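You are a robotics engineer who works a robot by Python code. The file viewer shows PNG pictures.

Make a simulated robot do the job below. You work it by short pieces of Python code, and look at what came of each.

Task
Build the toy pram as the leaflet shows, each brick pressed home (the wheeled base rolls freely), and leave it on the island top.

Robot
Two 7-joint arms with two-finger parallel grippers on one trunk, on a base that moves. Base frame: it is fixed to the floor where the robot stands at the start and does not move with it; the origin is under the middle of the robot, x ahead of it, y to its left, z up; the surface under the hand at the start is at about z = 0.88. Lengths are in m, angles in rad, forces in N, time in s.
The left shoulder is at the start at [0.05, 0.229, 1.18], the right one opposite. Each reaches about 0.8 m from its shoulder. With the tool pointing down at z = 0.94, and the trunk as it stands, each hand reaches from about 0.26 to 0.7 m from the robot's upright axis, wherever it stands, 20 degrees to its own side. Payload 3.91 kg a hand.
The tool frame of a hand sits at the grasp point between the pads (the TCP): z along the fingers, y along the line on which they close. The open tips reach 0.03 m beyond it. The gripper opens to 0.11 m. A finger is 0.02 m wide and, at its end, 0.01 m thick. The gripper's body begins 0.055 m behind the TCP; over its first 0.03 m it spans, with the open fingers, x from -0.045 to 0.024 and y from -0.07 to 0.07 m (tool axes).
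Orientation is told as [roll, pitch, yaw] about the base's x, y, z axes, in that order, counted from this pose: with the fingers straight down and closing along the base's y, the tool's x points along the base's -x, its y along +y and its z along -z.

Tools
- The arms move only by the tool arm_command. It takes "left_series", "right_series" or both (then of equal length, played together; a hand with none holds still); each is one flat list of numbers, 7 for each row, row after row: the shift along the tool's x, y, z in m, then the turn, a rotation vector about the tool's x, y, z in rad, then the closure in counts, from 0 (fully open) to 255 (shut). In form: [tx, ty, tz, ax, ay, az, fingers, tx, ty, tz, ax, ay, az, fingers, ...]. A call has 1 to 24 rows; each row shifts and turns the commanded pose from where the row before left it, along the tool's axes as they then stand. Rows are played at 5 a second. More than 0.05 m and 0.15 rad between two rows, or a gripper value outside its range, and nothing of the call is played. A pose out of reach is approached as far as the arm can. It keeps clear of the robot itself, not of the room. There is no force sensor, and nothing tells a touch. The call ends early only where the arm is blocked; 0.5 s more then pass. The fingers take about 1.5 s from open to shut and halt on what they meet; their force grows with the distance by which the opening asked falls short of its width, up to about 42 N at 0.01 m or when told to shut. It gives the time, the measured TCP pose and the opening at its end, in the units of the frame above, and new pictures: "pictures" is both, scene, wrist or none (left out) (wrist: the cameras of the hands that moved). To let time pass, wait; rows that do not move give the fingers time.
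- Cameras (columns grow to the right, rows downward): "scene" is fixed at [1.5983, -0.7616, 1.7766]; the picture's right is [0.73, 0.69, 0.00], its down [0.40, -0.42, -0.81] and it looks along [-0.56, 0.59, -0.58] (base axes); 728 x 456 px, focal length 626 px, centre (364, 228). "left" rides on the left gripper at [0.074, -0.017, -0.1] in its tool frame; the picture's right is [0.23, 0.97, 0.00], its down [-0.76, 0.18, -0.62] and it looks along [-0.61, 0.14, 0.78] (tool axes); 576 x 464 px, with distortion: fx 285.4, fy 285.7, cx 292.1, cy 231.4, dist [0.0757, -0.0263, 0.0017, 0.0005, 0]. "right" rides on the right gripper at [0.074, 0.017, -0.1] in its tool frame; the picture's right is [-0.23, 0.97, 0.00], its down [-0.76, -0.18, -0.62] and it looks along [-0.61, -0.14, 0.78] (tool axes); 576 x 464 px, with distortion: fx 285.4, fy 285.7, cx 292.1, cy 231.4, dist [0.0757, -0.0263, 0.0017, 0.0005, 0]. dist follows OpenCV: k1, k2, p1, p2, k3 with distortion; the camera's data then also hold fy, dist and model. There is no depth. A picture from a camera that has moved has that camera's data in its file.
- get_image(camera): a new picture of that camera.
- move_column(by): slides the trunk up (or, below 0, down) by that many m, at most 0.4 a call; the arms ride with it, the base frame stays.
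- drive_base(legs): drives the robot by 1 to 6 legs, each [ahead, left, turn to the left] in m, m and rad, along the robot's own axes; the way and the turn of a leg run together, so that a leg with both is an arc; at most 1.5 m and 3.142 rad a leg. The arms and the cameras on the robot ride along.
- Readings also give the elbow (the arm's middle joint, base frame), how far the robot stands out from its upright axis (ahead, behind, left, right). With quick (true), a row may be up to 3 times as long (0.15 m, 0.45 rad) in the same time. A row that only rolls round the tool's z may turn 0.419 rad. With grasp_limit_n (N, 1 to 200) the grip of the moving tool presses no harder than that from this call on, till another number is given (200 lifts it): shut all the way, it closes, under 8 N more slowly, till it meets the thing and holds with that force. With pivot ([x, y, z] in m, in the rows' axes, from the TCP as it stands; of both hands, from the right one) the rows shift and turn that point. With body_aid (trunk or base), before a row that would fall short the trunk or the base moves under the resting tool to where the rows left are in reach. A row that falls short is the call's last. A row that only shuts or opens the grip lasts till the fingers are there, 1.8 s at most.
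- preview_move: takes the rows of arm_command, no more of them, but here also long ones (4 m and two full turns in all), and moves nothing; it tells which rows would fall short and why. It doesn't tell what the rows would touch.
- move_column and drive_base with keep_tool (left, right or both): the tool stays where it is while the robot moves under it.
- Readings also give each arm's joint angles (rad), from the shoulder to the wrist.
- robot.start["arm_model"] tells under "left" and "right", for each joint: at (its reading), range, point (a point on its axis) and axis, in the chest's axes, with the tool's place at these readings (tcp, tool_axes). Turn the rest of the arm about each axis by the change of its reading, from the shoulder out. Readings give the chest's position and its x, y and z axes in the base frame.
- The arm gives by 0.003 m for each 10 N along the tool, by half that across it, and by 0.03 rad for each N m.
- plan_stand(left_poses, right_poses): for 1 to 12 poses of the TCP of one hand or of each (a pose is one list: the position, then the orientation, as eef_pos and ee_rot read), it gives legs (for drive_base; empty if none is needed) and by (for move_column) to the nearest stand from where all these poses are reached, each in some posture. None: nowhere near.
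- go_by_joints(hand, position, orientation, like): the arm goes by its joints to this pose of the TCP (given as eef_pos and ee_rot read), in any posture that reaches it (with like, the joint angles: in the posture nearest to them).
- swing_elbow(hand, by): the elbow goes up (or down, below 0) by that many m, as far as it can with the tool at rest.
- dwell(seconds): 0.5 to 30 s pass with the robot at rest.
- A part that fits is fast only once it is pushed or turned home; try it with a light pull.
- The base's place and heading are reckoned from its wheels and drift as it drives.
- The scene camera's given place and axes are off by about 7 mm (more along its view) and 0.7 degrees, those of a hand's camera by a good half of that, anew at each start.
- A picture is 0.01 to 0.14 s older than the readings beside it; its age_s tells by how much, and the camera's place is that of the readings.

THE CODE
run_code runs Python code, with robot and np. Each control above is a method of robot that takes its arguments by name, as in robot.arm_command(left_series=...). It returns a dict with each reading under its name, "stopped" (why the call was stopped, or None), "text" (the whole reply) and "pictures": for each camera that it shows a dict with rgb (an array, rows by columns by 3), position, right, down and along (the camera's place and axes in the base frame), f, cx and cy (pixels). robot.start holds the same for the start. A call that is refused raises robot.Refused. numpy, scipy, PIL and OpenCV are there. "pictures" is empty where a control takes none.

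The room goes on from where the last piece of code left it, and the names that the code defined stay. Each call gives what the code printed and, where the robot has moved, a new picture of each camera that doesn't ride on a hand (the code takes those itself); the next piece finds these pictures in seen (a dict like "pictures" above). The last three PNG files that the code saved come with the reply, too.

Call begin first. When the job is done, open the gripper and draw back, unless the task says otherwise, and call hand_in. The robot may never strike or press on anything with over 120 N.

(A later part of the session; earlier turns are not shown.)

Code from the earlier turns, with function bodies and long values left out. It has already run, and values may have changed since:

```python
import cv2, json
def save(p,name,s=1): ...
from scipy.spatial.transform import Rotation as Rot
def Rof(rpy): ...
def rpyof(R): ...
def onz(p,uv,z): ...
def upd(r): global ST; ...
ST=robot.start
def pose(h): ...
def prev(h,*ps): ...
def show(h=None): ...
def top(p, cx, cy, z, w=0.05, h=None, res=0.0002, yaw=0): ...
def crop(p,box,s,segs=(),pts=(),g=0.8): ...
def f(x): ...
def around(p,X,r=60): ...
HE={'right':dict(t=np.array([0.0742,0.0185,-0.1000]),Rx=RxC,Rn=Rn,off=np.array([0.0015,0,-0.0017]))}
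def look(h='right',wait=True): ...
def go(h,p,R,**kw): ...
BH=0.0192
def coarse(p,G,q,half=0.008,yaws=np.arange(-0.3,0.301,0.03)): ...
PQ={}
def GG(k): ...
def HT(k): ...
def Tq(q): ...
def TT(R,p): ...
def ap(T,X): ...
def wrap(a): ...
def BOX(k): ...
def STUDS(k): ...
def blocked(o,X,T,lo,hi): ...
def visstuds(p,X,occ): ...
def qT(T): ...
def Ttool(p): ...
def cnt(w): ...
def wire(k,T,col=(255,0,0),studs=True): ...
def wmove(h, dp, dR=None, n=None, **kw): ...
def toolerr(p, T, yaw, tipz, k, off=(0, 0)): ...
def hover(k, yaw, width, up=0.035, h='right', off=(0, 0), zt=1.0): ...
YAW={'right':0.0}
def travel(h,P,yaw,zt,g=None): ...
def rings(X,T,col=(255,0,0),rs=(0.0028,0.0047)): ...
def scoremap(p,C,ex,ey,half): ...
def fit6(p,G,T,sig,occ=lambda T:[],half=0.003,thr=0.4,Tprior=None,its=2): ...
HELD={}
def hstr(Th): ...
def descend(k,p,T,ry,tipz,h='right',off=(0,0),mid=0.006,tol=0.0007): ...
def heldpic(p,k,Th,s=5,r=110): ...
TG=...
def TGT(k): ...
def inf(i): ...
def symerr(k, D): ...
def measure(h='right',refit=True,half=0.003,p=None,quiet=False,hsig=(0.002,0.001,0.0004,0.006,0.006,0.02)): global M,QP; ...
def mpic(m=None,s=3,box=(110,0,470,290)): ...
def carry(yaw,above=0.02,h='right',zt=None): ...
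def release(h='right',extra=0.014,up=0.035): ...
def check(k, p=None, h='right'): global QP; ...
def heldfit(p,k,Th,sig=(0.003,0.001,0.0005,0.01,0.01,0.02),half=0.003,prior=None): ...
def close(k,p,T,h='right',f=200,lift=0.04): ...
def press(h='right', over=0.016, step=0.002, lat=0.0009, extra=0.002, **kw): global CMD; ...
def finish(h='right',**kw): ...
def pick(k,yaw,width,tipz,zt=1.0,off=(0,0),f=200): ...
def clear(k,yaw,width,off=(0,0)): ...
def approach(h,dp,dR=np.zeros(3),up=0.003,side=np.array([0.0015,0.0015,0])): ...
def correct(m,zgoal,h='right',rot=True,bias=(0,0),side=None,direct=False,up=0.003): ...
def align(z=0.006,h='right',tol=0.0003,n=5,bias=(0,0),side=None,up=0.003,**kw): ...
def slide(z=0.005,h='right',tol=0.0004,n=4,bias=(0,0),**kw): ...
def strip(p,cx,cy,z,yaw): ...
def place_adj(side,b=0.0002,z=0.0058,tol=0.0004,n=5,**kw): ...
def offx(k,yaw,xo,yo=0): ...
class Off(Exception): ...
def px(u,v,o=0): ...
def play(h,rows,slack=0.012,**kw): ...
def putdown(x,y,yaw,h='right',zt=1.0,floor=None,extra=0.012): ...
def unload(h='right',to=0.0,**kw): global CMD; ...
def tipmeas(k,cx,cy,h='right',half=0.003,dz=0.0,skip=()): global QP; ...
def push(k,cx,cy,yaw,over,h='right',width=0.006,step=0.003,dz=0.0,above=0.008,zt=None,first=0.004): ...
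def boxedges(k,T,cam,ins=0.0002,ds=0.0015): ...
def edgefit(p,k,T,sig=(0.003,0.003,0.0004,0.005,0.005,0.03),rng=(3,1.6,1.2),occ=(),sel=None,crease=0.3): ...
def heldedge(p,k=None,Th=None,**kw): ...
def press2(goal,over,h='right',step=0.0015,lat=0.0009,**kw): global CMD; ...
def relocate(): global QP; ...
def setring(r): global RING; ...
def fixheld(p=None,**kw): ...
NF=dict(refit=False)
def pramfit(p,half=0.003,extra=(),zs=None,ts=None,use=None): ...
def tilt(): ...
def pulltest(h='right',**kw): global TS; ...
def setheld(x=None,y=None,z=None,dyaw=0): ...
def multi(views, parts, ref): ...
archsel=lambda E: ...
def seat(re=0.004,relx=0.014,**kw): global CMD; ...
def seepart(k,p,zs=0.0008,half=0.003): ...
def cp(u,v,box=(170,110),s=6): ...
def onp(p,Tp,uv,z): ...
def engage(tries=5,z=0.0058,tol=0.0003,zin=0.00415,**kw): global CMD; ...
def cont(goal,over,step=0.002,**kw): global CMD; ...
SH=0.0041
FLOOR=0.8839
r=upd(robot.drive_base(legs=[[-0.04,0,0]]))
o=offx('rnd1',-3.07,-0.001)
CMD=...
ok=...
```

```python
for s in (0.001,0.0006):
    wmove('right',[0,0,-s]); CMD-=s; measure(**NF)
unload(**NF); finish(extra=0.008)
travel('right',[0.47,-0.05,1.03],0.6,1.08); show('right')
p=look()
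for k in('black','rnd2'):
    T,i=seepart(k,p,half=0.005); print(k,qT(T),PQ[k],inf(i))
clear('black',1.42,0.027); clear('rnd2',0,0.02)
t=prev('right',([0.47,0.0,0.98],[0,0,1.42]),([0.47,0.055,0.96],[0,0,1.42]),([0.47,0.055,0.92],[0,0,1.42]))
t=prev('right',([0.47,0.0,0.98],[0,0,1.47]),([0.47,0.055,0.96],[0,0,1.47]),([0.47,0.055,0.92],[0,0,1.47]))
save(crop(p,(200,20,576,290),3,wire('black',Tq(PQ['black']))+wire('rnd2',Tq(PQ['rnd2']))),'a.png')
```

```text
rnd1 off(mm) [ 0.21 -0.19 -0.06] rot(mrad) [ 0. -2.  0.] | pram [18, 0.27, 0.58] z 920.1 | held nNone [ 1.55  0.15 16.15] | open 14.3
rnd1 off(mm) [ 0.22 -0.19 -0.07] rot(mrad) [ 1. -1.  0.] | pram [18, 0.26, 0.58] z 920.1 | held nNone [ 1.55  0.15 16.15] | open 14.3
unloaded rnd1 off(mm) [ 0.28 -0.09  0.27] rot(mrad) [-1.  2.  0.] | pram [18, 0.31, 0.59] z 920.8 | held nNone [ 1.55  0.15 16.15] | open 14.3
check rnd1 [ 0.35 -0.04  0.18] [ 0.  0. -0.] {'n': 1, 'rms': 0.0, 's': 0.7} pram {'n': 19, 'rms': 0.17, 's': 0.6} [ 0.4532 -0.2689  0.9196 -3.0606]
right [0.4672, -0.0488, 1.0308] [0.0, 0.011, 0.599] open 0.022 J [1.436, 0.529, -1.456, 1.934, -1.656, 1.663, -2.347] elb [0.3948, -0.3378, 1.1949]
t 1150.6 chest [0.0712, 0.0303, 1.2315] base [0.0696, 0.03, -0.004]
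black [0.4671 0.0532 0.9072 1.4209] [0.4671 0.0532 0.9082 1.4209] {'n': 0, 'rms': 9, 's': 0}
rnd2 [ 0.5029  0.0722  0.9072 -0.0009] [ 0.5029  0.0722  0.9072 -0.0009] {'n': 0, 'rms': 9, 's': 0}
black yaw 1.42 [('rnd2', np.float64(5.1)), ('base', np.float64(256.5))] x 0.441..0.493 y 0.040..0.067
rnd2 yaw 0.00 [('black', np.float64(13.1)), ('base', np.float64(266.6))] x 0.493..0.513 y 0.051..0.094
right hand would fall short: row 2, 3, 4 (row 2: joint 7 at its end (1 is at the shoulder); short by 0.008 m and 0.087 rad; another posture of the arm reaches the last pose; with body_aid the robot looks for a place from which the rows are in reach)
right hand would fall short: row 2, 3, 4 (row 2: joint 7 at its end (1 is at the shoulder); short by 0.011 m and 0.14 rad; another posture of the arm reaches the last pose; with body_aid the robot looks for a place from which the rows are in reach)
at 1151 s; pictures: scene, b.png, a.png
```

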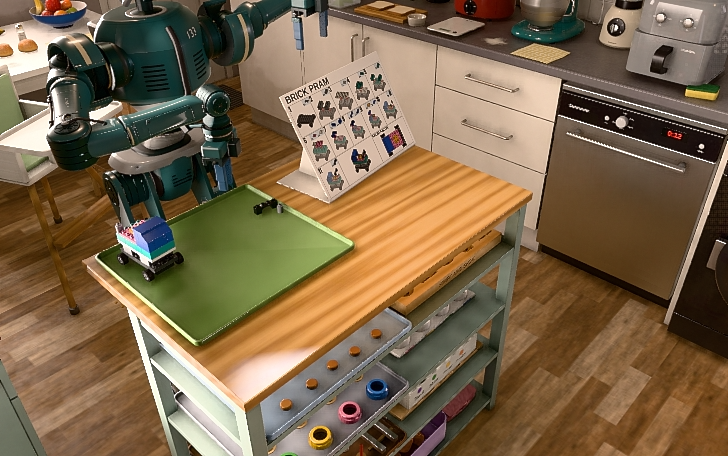

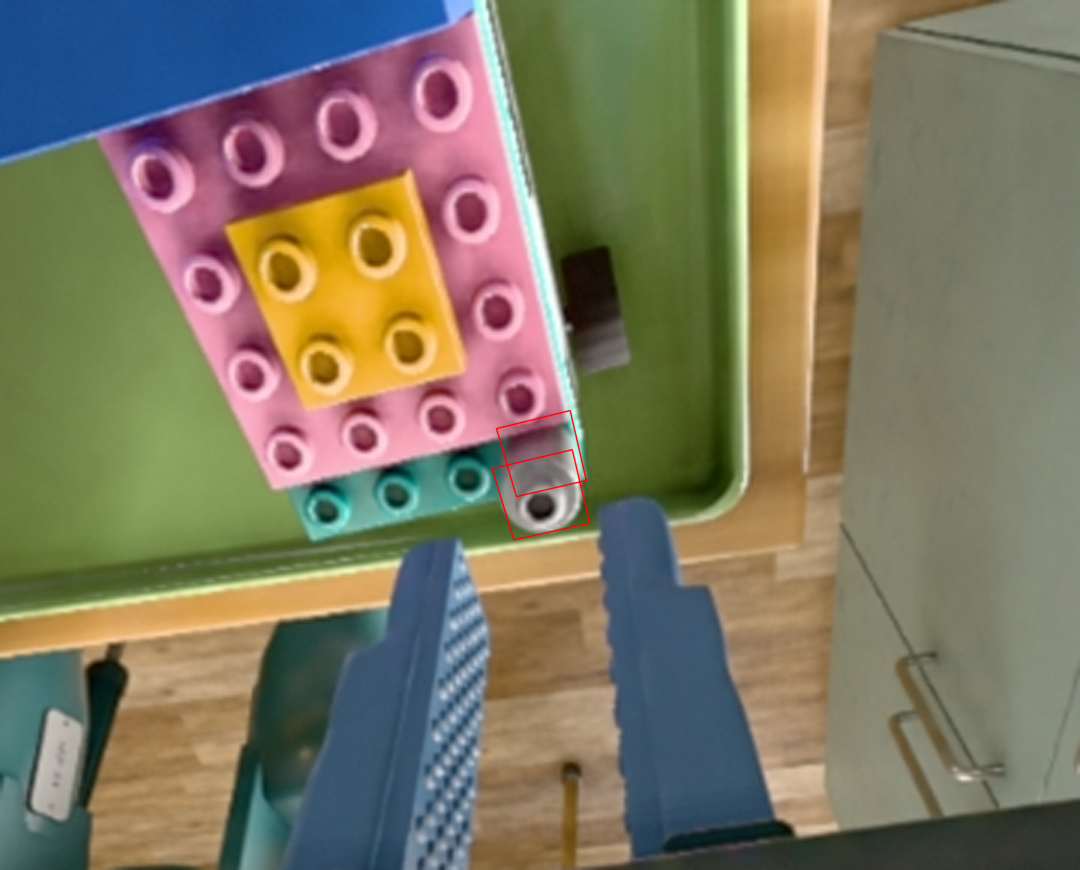

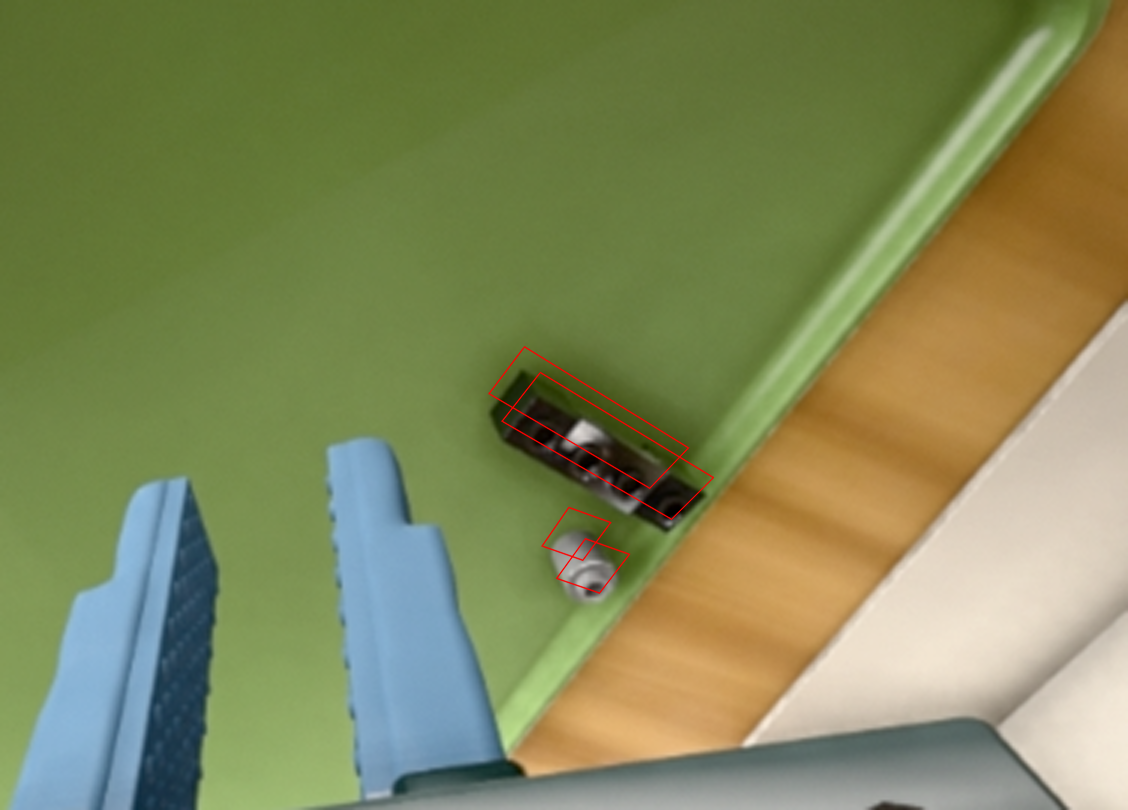

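```python
g=onz(p,[cp(594,589,(200,20),3)],FLOOR+BH+SH)[0]; print(g); dlt=g-PQ['rnd2'][:3]; dlt[2]=0
PQ['rnd2'][:3]+=dlt; PQ['black'][:3]+=dlt
travel('right',[0.515,0.045,0.975],0.0,1.0,g=cnt(0.10)); p=look()
T,i=seepart('rnd2',p,half=0.005); PQ['rnd2']=qT(T); PQ['rnd2'][3]=0; print(PQ['rnd2'],inf(i))
s,q=coarse(p,GG('black'),np.r_[PQ['black'][:2],FLOOR+BH+SH,PQ['black'][3]],0.006); print(s,q)
Tb,i=edgefit(p,'black',Tq(q),sig=(1,1,0.0008,0.003,0.003,1),sel=archsel,rng=(4,2,1.3)); PQ['black']=qT(Tb); print(PQ['black'],i['rms'])
im=top(p,0.49,0.065,0.895,0.05,0.05,0.0001).copy()
for y in np.arange(0.03,0.115,0.01): u=int((0.115-y)/0.0001); cv2.line(im,(u,0),(u,20),(255,255,255)); cv2.putText(im,'%d'%round(y*1e3),(u+2,30),0,0.5,(255,255,255))
save(im,'a.png'); save(crop(p,(200,20,450,220),4,wire('black',Tb)+wire('rnd2',T)),'b.png')
```

```text
[0.5081 0.0751 0.9072]
[0.5078 0.0755 0.9072 0.    ] {'n': 1, 'rms': 0.0, 's': 0.72}
0.5489060282707214 [0.472  0.0562 0.9072 1.4209]
[0.4724 0.0568 0.9066 1.4266] 0.26
at 1153 s; pictures: scene, a.png, b.png
```

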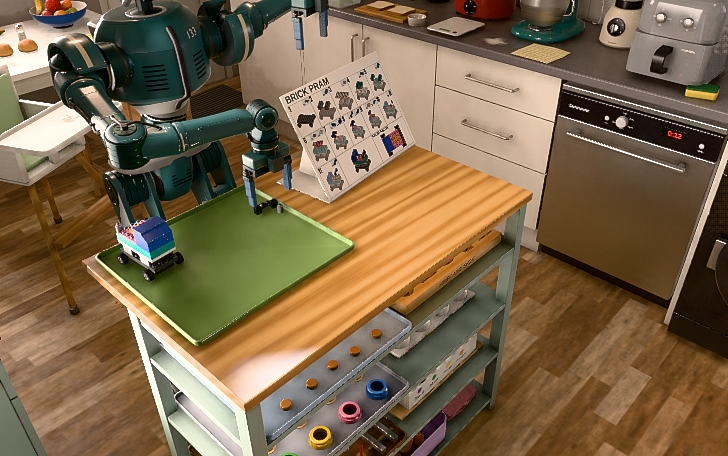

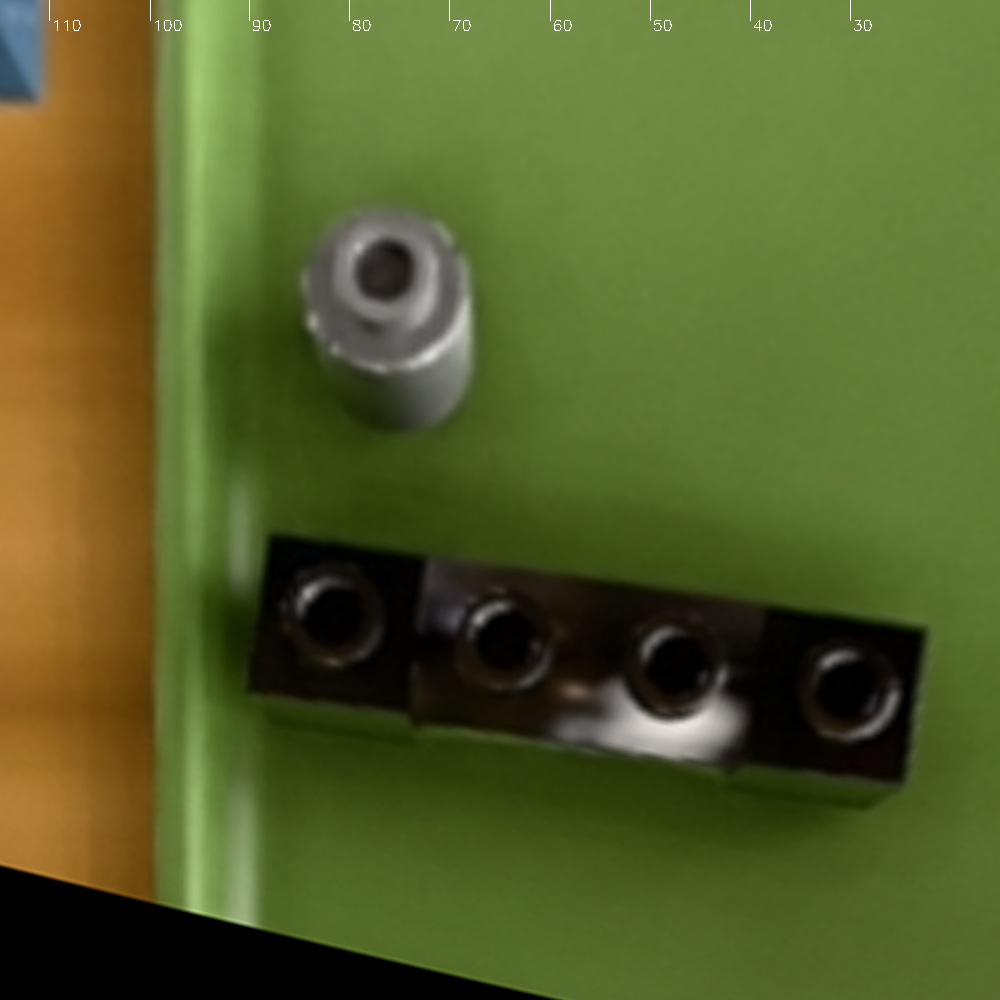

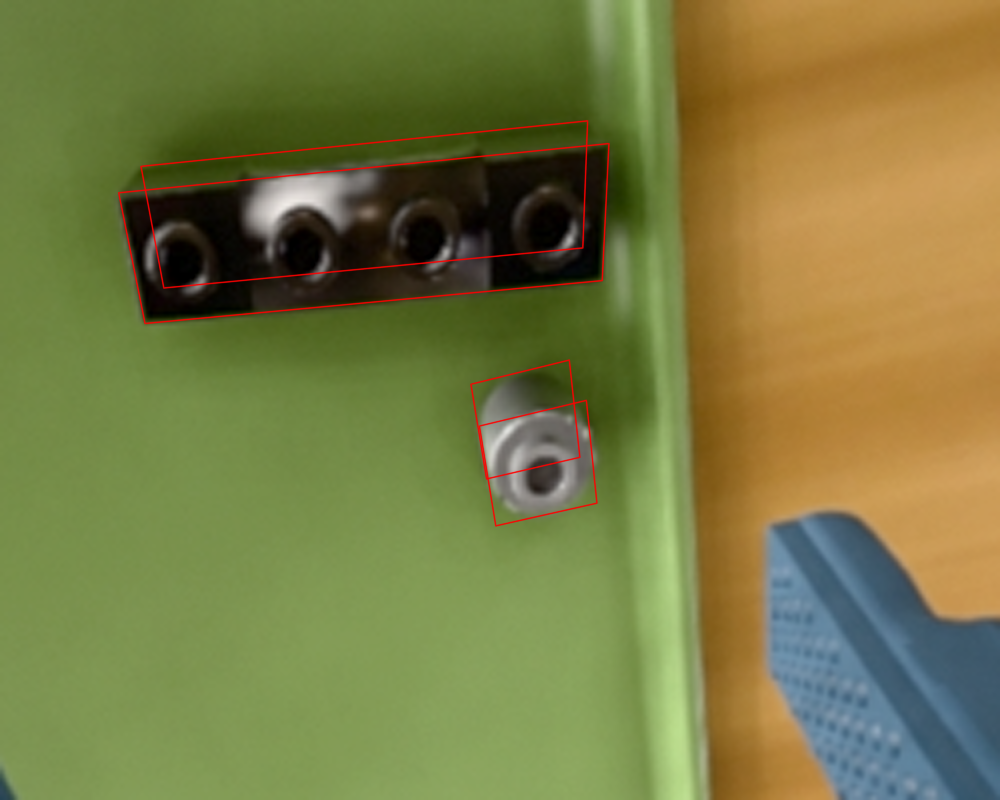

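```python
o=offx('rnd2',0,-0.001,-0.0005)
p,T,ry=hover('rnd2',0.0,0.021,zt=0.96,off=o)
p,T=descend('rnd2',p,T,ry,0.0125,off=o,mid=0.012)
p,Th=close('rnd2',p,T); save(heldpic(p,'rnd2',Th,6,70),'a.png')
wmove('right',[0,-0.09,0.02])
carry(-3.07,above=0.025,zt=1.08)
print(align(0.010,bias=(0.0016,0),side=(1,-1),tol=0.0006,n=3)); print(hstr(M['Th'])); save(mpic(),'b.png')
```

```text
hover rnd2 {'n': 1, 'rms': 0.0, 's': 0.62} err [-1.403   0.2839 -0.0808] [-6.7219  3.8403  6.9798]
mid {'n': 1, 'rms': 0.0, 's': 0.57} [ -1.0422  -0.0672 -12.1524] [ 0.4041 -2.4136 -1.4655]
low {'n': 1, 'rms': 0.0, 's': 0.41} [0.1516 0.5055 0.0542] [-0.1852 -2.3676 -1.1223]
before pos [ 0.8   1.   19.15] turn(z,y,x) [-3.1405 -0.0024  0.0002]
closed pos [ 0.8  -0.4  19.15] turn(z,y,x) [-3.1405 -0.0024  0.0002] {'n': 0, 'rms': 9, 's': 0} 0.0137
lifted pos [ 0.8  -0.4  19.15] turn(z,y,x) [-3.1405 -0.0024  0.0002] {'n': 0, 'rms': 9, 's': 0} opening 0.0138
rnd2 off(mm) [-0.47  0.98 25.34] rot(mrad) [ 3. -1.  0.] | pram [18, 0.18, 0.63] z 919.6 | held n1 [-0.38  0.24 19.13] | open 13.8
rnd2 off(mm) [ 1.95  0.11 10.19] rot(mrad) [ 3.  0. -0.] | pram [16, 0.22, 0.62] z 920.4 | held n1 [-0.38  0.23 19.13] | open 13.8
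True
pos [-0.38  0.23 19.13] turn(z,y,x) [-3.1405 -0.0024  0.0002]
at 1172 s; pictures: scene, a.png, b.png
```

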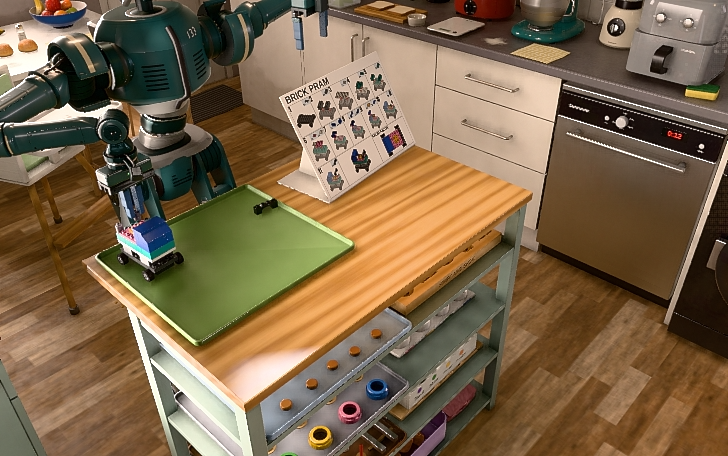

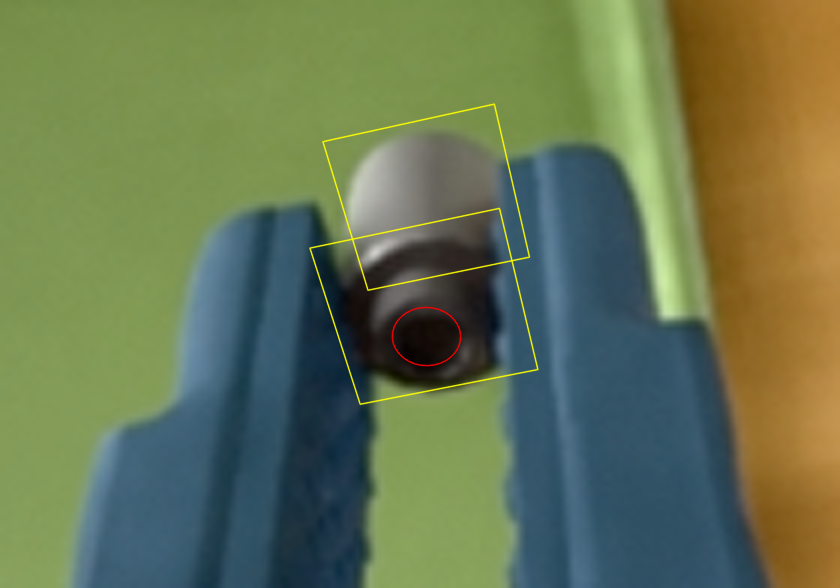

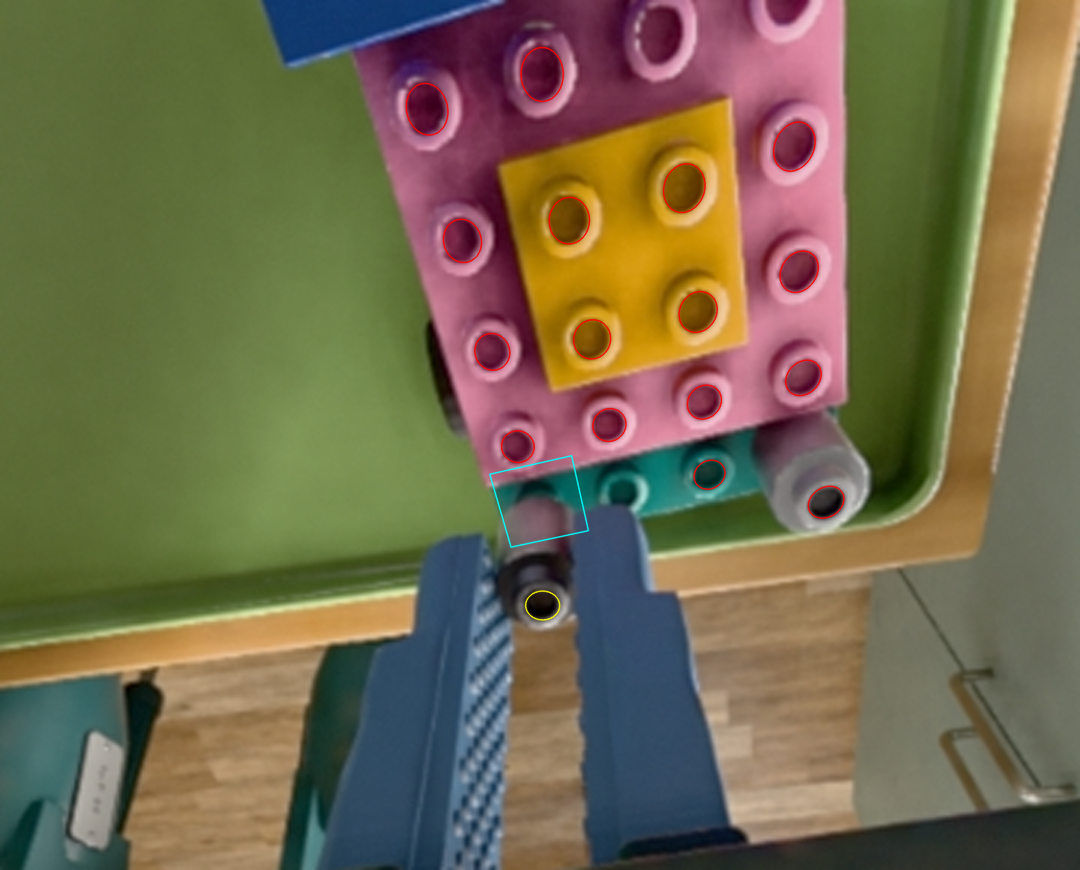

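```python
import inspect
setheld(-0.38,0.23,19.13)
m=measure(**NF)
ok=align(0.0058,bias=(0.0015,0),tol=0.0005,**NF); CMD=M['d'][2]
print(ok,CMD)
save(mpic(),'a.png') if mpic() is not None else None
```

```text
rnd2 off(mm) [ 1.89  0.15 10.34] rot(mrad) [ 3. -0.  0.] | pram [16, 0.23, 0.62] z 920.4 | held nNone [-0.38  0.23 19.13] | open 13.8
rnd2 off(mm) [ 1.88  0.13 10.35] rot(mrad) [ 3. -0.  0.] | pram [16, 0.23, 0.62] z 920.4 | held nNone [-0.38  0.23 19.13] | open 13.8
rnd2 off(mm) [2.29 0.7  6.08] rot(mrad) [ 3. -1.  0.] | pram [16, 0.23, 0.62] z 920.0 | held nNone [-0.38  0.23 19.13] | open 13.8
rnd2 off(mm) [ 0.31 -0.62  5.55] rot(mrad) [ 3. -0.  0.] | pram [17, 0.2, 0.63] z 919.1 | held nNone [-0.38  0.23 19.13] | open 13.8
rnd2 off(mm) [ 2.45 -0.19  6.35] rot(mrad) [ 3. -1.  0.] | pram [16, 0.25, 0.62] z 919.8 | held nNone [-0.38  0.23 19.13] | open 13.8
rnd2 off(mm) [ 1.1  -0.12  5.53] rot(mrad) [ 3. -1.  0.] | pram [17, 0.21, 0.63] z 920.7 | held nNone [-0.38  0.23 19.13] | open 13.8
True 0.005529808162493058
at 1181 s; pictures: scene, a.png
```

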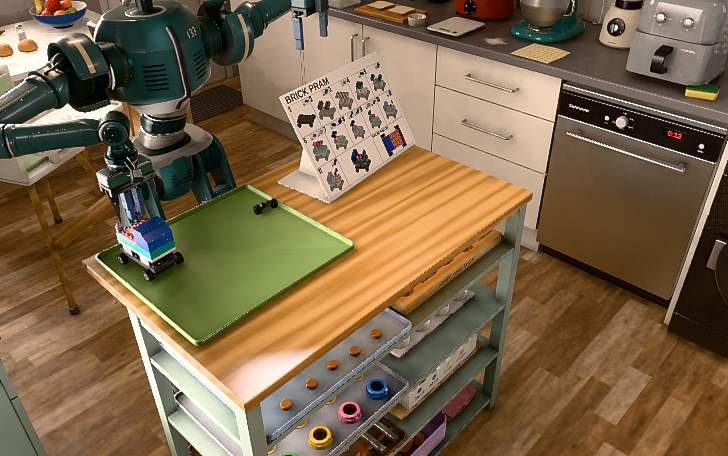

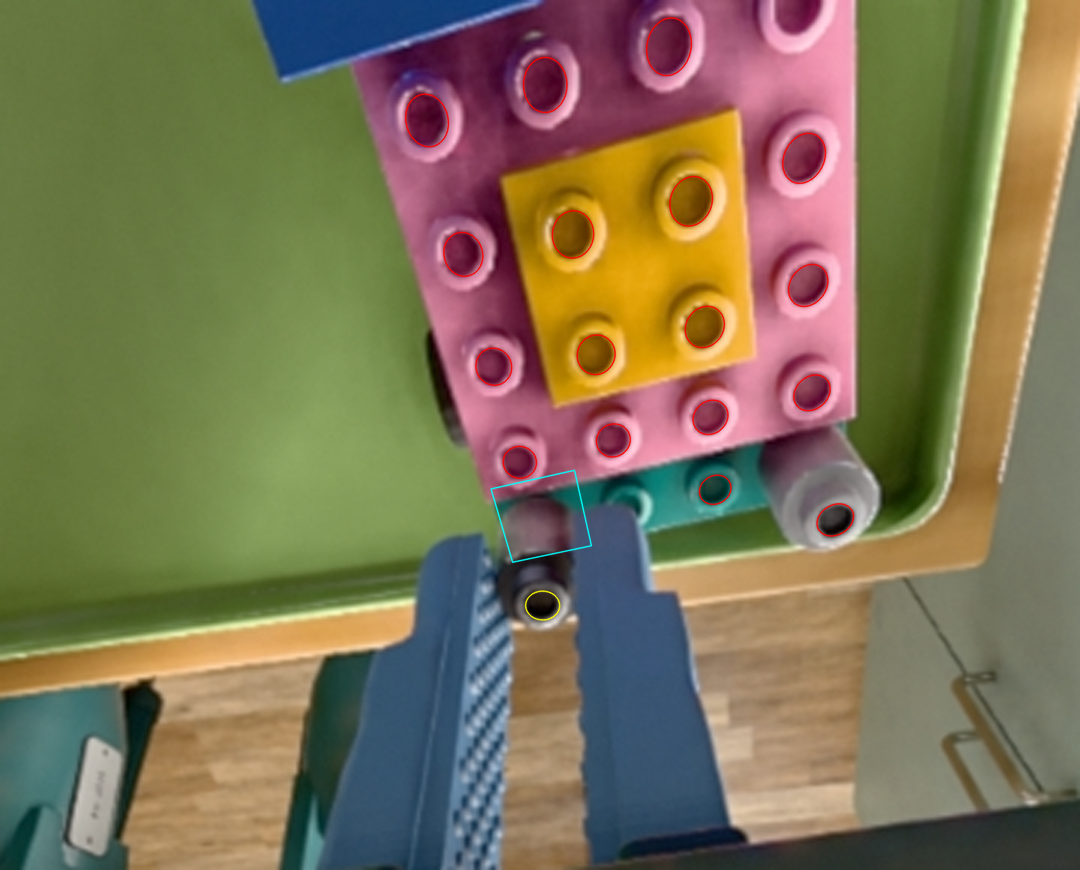

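```python
for i in range(3):
    wmove('right',[0,0,-0.001],step=0.001); CMD-=0.001; print('cmd %.1f'%(CMD*1e3),end=' '); m=measure(**NF)
```

```text
cmd 4.5 rnd2 off(mm) [ 1.13 -0.07  4.4 ] rot(mrad) [ 3. -1.  0.] | pram [17, 0.21, 0.63] z 920.4 | held nNone [-0.38  0.23 19.13] | open 13.8
cmd 3.5 rnd2 off(mm) [ 0.45 -0.05  3.41] rot(mrad) [ 3.  0. -0.] | pram [17, 0.2, 0.63] z 921.3 | held nNone [-0.38  0.23 19.13] | open 13.8
cmd 2.5 rnd2 off(mm) [0.44 0.01 2.77] rot(mrad) [ 2.  0. -0.] | pram [17, 0.21, 0.62] z 920.0 | held nNone [-0.38  0.23 19.13] | open 13.8
at 1184 s; pictures: scene
```

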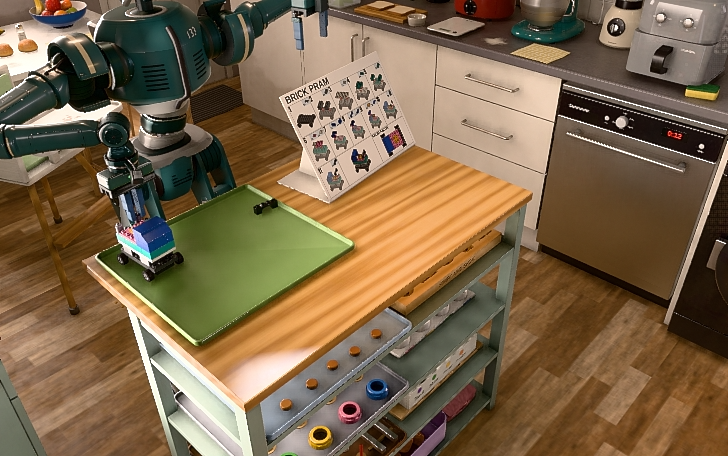

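```python
ok=cont(0.0005,0.0045,step=0.001,**NF); print(ok)
save(mpic(),'a.png')
```

```text
cmd 1.5 rnd2 off(mm) [ 0.45 -0.02  2.16] rot(mrad) [ 4.  1. -0.] | pram [17, 0.2, 0.63] z 919.7 | held nNone [-0.38  0.23 19.13] | open 13.8
cmd 0.5 rnd2 off(mm) [ 0.44 -0.06  2.16] rot(mrad) [ 3.  1. -0.] | pram [17, 0.19, 0.63] z 919.7 | held nNone [-0.38  0.23 19.13] | open 13.8
cmd -0.5 rnd2 off(mm) [ 0.44 -0.01  0.34] rot(mrad) [ 3.  0. -0.] | pram [17, 0.2, 0.63] z 919.7 | held nNone [-0.38  0.23 19.13] | open 13.8
True
at 1187 s; pictures: scene, a.png
```

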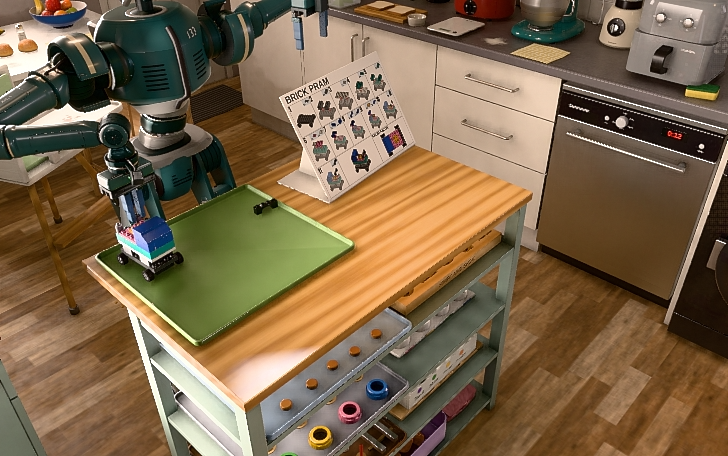

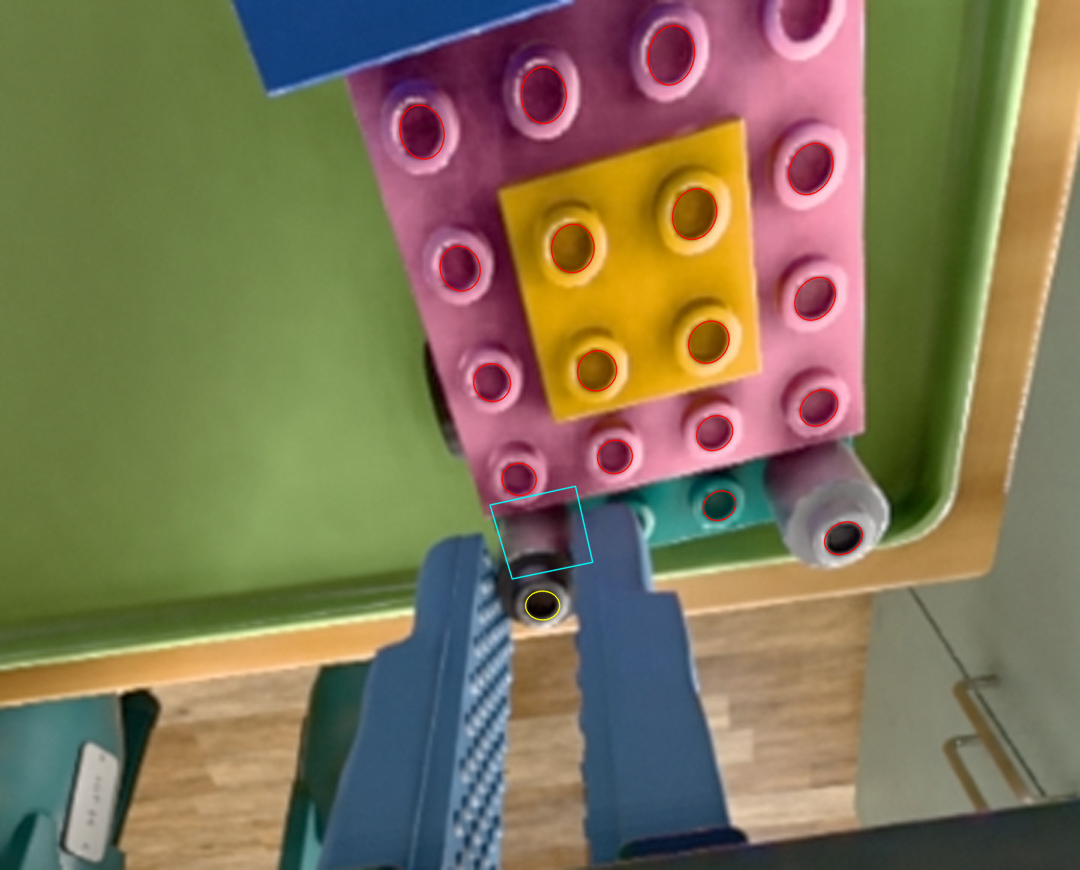

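```python
for i in range(2):
    wmove('right',[0,0,-0.001],step=0.001); CMD-=0.001; print('cmd %.1f'%(CMD*1e3),end=' '); m=measure(**NF)
m=unload(**NF)
```

```text
cmd -1.5 rnd2 off(mm) [ 0.48  0.13 -0.49] rot(mrad) [ 3.  1. -0.] | pram [17, 0.2, 0.62] z 919.8 | held nNone [-0.38  0.23 19.13] | open 13.8
cmd -2.5 rnd2 off(mm) [ 0.44  0.21 -0.43] rot(mrad) [ 3.  4. -0.] | pram [17, 0.21, 0.64] z 921.2 | held nNone [-0.38  0.23 19.13] | open 13.7
unloaded rnd2 off(mm) [ 0.45  0.19 -0.39] rot(mrad) [ 5.  2. -0.] | pram [17, 0.2, 0.64] z 921.2 | held nNone [-0.38  0.23 19.13] | open 13.7
at 1190 s; pictures: scene
```

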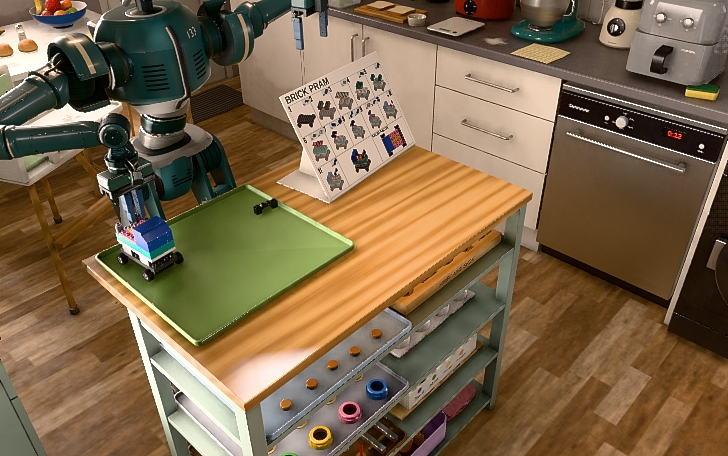

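```python
finish(extra=0.008)
print(PQ['black'], TG['black'], BOX('black'), STUDS('black'))
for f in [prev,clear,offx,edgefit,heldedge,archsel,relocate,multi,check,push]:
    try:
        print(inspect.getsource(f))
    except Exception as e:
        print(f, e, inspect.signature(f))
```

```text
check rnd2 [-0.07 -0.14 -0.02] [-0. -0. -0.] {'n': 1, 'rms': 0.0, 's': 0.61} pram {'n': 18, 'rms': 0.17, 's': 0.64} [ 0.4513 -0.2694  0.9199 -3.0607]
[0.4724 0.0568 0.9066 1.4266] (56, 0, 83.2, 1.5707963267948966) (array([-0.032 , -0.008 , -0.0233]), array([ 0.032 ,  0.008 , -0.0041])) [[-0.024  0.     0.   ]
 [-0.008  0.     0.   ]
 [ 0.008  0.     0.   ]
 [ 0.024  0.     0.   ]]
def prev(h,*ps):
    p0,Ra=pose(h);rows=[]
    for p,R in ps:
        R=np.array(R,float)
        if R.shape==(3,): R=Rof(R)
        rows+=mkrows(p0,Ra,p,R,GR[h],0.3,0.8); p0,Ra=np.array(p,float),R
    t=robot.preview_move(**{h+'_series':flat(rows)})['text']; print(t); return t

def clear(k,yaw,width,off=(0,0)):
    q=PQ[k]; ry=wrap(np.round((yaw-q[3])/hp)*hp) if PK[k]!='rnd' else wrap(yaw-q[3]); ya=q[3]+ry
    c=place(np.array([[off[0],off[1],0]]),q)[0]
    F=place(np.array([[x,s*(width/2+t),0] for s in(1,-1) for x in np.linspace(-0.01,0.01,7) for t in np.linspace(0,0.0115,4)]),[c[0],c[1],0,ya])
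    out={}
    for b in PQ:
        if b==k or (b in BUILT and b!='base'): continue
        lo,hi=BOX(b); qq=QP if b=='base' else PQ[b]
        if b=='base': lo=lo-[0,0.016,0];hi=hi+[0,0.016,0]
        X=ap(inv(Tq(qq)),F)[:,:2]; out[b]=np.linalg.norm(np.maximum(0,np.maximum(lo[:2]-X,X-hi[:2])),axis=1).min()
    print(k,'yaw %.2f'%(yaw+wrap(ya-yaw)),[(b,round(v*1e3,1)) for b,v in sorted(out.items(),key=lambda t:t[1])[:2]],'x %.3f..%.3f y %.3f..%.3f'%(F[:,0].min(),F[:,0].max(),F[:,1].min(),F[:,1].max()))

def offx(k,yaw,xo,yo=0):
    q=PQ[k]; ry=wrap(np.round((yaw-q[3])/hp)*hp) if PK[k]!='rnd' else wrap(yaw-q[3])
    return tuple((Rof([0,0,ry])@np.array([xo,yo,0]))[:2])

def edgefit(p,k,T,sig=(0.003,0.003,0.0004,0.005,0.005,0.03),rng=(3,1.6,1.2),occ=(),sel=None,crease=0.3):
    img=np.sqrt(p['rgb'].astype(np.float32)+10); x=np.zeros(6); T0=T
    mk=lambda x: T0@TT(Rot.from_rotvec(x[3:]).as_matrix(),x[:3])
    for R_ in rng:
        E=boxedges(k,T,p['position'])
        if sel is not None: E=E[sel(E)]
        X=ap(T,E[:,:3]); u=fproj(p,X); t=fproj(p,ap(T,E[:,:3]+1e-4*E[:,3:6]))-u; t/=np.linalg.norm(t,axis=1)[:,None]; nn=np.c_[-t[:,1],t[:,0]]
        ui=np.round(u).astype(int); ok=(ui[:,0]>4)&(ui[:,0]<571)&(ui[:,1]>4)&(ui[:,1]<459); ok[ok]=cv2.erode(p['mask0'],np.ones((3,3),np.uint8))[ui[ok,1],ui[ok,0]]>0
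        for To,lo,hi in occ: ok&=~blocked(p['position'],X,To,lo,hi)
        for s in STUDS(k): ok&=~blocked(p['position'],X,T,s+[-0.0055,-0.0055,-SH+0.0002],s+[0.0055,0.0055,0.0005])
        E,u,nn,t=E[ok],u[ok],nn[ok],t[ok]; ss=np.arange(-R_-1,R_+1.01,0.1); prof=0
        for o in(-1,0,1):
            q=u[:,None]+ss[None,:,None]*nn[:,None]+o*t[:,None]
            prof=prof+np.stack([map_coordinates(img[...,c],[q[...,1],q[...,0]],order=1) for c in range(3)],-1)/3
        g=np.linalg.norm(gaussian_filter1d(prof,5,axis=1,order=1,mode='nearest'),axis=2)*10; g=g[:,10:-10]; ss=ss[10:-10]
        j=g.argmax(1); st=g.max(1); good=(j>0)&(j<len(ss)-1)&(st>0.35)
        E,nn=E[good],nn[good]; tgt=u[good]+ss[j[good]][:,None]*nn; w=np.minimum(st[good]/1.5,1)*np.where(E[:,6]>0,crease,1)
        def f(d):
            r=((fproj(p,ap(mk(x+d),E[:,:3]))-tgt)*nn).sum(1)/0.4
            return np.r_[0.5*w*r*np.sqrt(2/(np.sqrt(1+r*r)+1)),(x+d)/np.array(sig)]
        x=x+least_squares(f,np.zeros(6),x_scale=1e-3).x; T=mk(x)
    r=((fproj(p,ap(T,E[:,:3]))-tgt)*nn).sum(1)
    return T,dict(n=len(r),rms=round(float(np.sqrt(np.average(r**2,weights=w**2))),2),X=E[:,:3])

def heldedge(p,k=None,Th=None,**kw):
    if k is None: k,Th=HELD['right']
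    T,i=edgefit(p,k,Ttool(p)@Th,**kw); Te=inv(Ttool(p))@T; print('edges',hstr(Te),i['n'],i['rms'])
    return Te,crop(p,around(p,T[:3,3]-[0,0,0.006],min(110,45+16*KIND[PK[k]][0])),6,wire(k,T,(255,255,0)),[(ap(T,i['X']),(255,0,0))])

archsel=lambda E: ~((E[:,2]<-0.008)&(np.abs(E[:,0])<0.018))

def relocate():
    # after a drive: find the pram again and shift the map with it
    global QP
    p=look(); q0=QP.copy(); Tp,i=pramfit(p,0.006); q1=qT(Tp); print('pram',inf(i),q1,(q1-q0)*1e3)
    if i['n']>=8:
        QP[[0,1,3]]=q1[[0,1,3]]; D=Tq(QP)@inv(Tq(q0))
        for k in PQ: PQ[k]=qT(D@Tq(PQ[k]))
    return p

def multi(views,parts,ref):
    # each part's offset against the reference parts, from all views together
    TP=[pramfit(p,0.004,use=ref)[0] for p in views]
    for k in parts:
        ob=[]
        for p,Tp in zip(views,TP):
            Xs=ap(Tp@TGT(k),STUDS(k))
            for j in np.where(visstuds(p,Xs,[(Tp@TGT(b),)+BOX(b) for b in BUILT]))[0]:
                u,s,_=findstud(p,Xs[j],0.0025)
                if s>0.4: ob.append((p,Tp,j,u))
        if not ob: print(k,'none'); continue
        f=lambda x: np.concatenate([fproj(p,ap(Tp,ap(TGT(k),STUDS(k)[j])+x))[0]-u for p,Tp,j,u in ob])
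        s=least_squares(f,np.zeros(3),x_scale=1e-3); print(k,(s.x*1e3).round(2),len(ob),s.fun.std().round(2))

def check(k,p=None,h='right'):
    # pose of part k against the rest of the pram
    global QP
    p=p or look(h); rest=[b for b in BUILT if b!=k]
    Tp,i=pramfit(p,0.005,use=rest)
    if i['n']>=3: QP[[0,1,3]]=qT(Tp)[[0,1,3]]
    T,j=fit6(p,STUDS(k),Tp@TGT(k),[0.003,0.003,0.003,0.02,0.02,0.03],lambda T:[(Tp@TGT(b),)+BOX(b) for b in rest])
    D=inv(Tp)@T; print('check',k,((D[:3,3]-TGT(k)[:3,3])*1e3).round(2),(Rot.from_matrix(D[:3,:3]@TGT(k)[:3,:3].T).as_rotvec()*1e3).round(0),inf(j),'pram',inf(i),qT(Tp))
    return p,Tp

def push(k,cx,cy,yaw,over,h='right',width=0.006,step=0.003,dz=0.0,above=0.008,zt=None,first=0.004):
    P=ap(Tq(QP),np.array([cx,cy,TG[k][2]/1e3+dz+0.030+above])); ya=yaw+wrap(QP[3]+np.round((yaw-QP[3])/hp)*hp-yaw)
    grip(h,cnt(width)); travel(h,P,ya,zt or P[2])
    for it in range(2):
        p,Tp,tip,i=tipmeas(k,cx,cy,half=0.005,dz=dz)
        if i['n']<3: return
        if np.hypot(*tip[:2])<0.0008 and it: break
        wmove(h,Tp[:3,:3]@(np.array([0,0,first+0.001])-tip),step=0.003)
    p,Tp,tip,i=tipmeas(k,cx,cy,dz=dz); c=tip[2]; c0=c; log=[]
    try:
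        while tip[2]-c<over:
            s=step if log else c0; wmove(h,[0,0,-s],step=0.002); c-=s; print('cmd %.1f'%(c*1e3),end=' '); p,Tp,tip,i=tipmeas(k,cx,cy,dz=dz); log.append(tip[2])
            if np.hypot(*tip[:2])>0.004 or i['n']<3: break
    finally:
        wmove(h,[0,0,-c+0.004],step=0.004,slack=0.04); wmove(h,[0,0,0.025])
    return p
at 1193 s; pictures: scene, b.png
```

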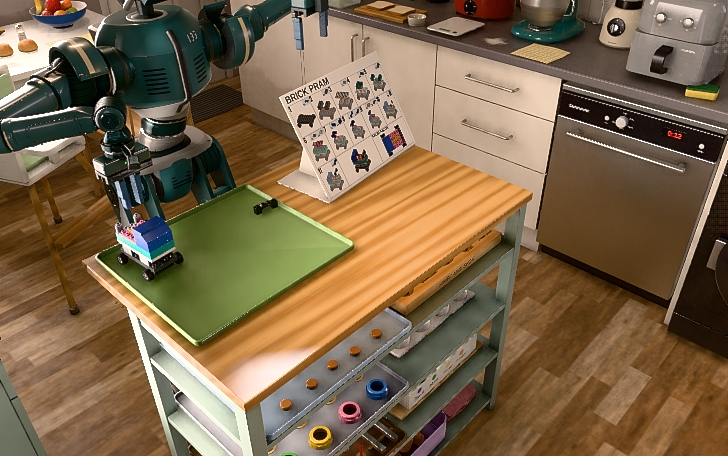

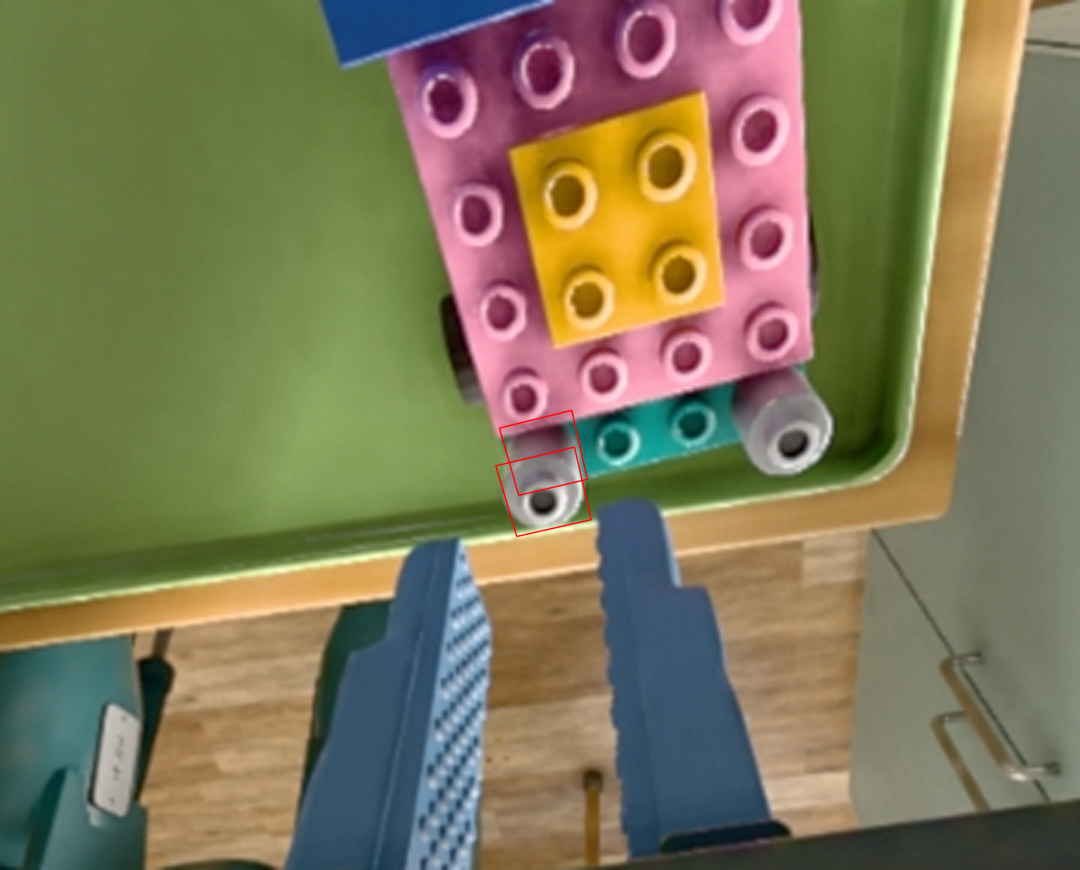

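```python
p0,R0=pose('right'); print(p0, YAW)
prev('right',([p0[0],p0[1],1.08],[0,0,-3.07]),([0.47,-0.1,1.08],[0,0,-3.17]),([0.4724,0.0568,1.04],[0,0,-3.28]),([0.4724,0.0568,0.927],[0,0,-3.28]))
```

```text
[ 0.3919 -0.2494  1.0399] {'right': np.float64(-3.069999561491319)}
every row is in reach
at 1193 s; pictures: scene
```

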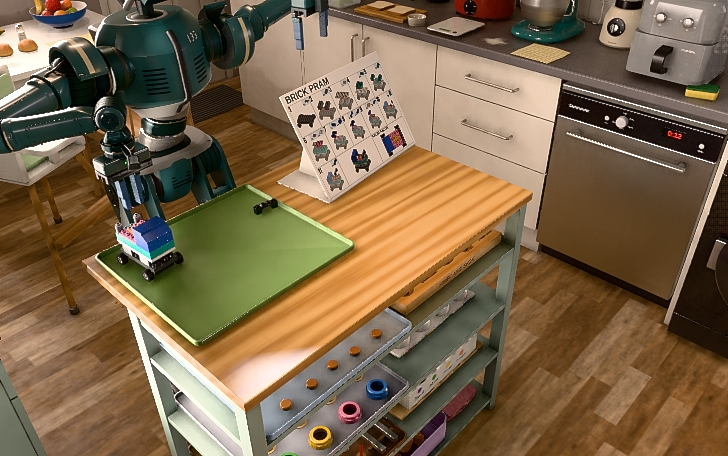

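```python
travel('right',[0.468,0.0,0.99],-3.28,1.075,g=cnt(0.078))
p=look()
q=PQ['black'].copy(); q[2]=FLOOR+HT('black')+SH
T,i=edgefit(p,'black',Tq(q),sig=(1,1,0.0006,0.003,0.003,1),rng=(8,4,2,1.3),sel=archsel); print(qT(T),i['n'],i['rms'])
save(p['rgb'],'a.png')
save(crop(p,around(p,T[:3,3]-[0,0,0.01],80),6,wire('black',T,(255,255,0)),[(ap(T,i['X']),(255,0,0))]),'b.png')
```

```text
Traceback (most recent call last):
  File "code105", line 1, in <module>
    travel('right',[0.468,0.0,0.99],-3.28,1.075,g=cnt(0.078))
    ~~~~~~^^^^^^^^^^^^^^^^^^^^^^^^^^^^^^^^^^^^^^^^^^^^^^^^^^^
  File "code25", line 78, in travel
    r=play(h,rows)
  File "code54", line 12, in play
    raise Off('stopped=%s off by %.4f m %.3f rad'%(r['stopped'],e,a))
Off: stopped=None off by 0.5178 m 0.011 rad
at 1196 s; pictures: scene
```

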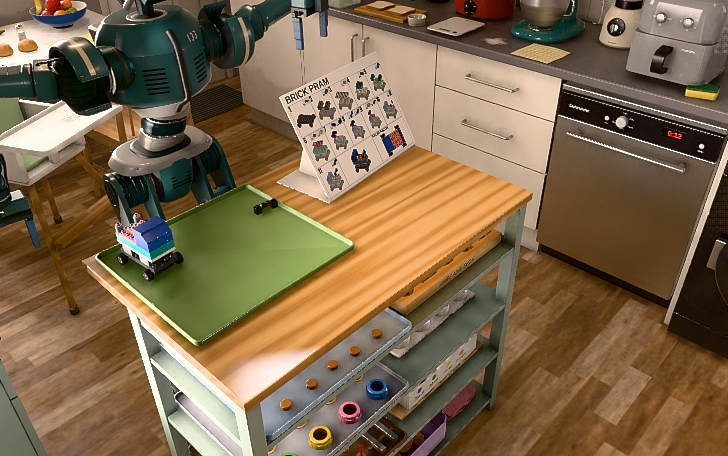

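```python
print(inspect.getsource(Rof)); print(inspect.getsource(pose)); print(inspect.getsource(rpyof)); print(R0)
print(ST['text'] if 'text' in ST else ST)
im=robot.get_image(camera='right')['pictures']['right']['rgb']; save(im,'a.png')
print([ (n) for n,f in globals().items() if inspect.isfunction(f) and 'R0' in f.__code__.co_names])
```

```text
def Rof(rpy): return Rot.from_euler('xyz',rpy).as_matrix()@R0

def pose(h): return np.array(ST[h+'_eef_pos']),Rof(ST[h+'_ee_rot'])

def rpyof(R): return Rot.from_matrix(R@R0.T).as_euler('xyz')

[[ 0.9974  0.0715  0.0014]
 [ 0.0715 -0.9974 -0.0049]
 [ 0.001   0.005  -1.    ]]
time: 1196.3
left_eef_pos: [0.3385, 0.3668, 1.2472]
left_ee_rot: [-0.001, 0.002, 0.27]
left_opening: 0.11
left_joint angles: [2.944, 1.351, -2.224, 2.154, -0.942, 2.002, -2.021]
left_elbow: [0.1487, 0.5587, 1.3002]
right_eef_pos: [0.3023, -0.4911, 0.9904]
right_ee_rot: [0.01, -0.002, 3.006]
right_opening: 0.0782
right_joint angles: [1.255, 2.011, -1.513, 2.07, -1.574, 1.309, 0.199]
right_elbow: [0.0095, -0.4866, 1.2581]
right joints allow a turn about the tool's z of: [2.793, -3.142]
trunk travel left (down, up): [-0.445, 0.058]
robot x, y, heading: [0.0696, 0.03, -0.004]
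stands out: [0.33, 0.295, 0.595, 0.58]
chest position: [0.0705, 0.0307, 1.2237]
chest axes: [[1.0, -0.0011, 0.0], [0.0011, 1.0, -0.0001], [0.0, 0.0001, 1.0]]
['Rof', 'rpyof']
at 1196 s; pictures: a.png
```

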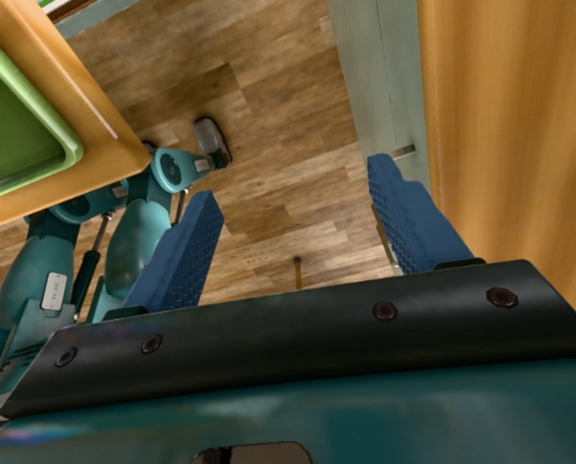

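```python
R0=np.diag([-1.,1,-1])
def Rof(rpy,_R0=np.diag([-1.,1,-1])): return Rot.from_euler('xyz',rpy).as_matrix()@_R0
def rpyof(R,_R0=np.diag([-1.,1,-1])): return Rot.from_matrix(R@_R0.T).as_euler('xyz')
import types,dis
used=set()
def names(c):
    s={ins.argval for ins in dis.get_instructions(c) if ins.opname=='LOAD_GLOBAL'}
    for k_ in c.co_consts:
        if isinstance(k_,types.CodeType): s|=names(k_)
    return s
for n_,f_ in list(globals().items()):
    if inspect.isfunction(f_) and f_.__globals__ is globals(): used|=names(f_.__code__)
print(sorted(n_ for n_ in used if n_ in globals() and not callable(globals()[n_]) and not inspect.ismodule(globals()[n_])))
print(pose('right'),YAW,HE['right']['off'])
prev('right',([0.3023,-0.4911,1.09],[0,0,-3.28]),([0.39,-0.25,1.09],[0,0,-3.28]),([0.468,0.0,1.09],[0,0,-3.28]),([0.468,0.0,0.99],[0,0,-3.28]))
```

```text
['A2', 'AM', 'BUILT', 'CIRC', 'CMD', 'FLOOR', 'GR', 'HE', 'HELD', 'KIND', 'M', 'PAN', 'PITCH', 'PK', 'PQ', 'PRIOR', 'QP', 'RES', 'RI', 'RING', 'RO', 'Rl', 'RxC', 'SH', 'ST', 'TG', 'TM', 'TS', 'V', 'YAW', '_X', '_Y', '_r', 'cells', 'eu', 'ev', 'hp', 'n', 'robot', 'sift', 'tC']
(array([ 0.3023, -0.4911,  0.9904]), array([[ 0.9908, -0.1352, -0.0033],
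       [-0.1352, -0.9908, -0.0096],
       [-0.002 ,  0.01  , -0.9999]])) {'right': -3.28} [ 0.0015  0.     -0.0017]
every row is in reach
at 1196 s; pictures: scene
```

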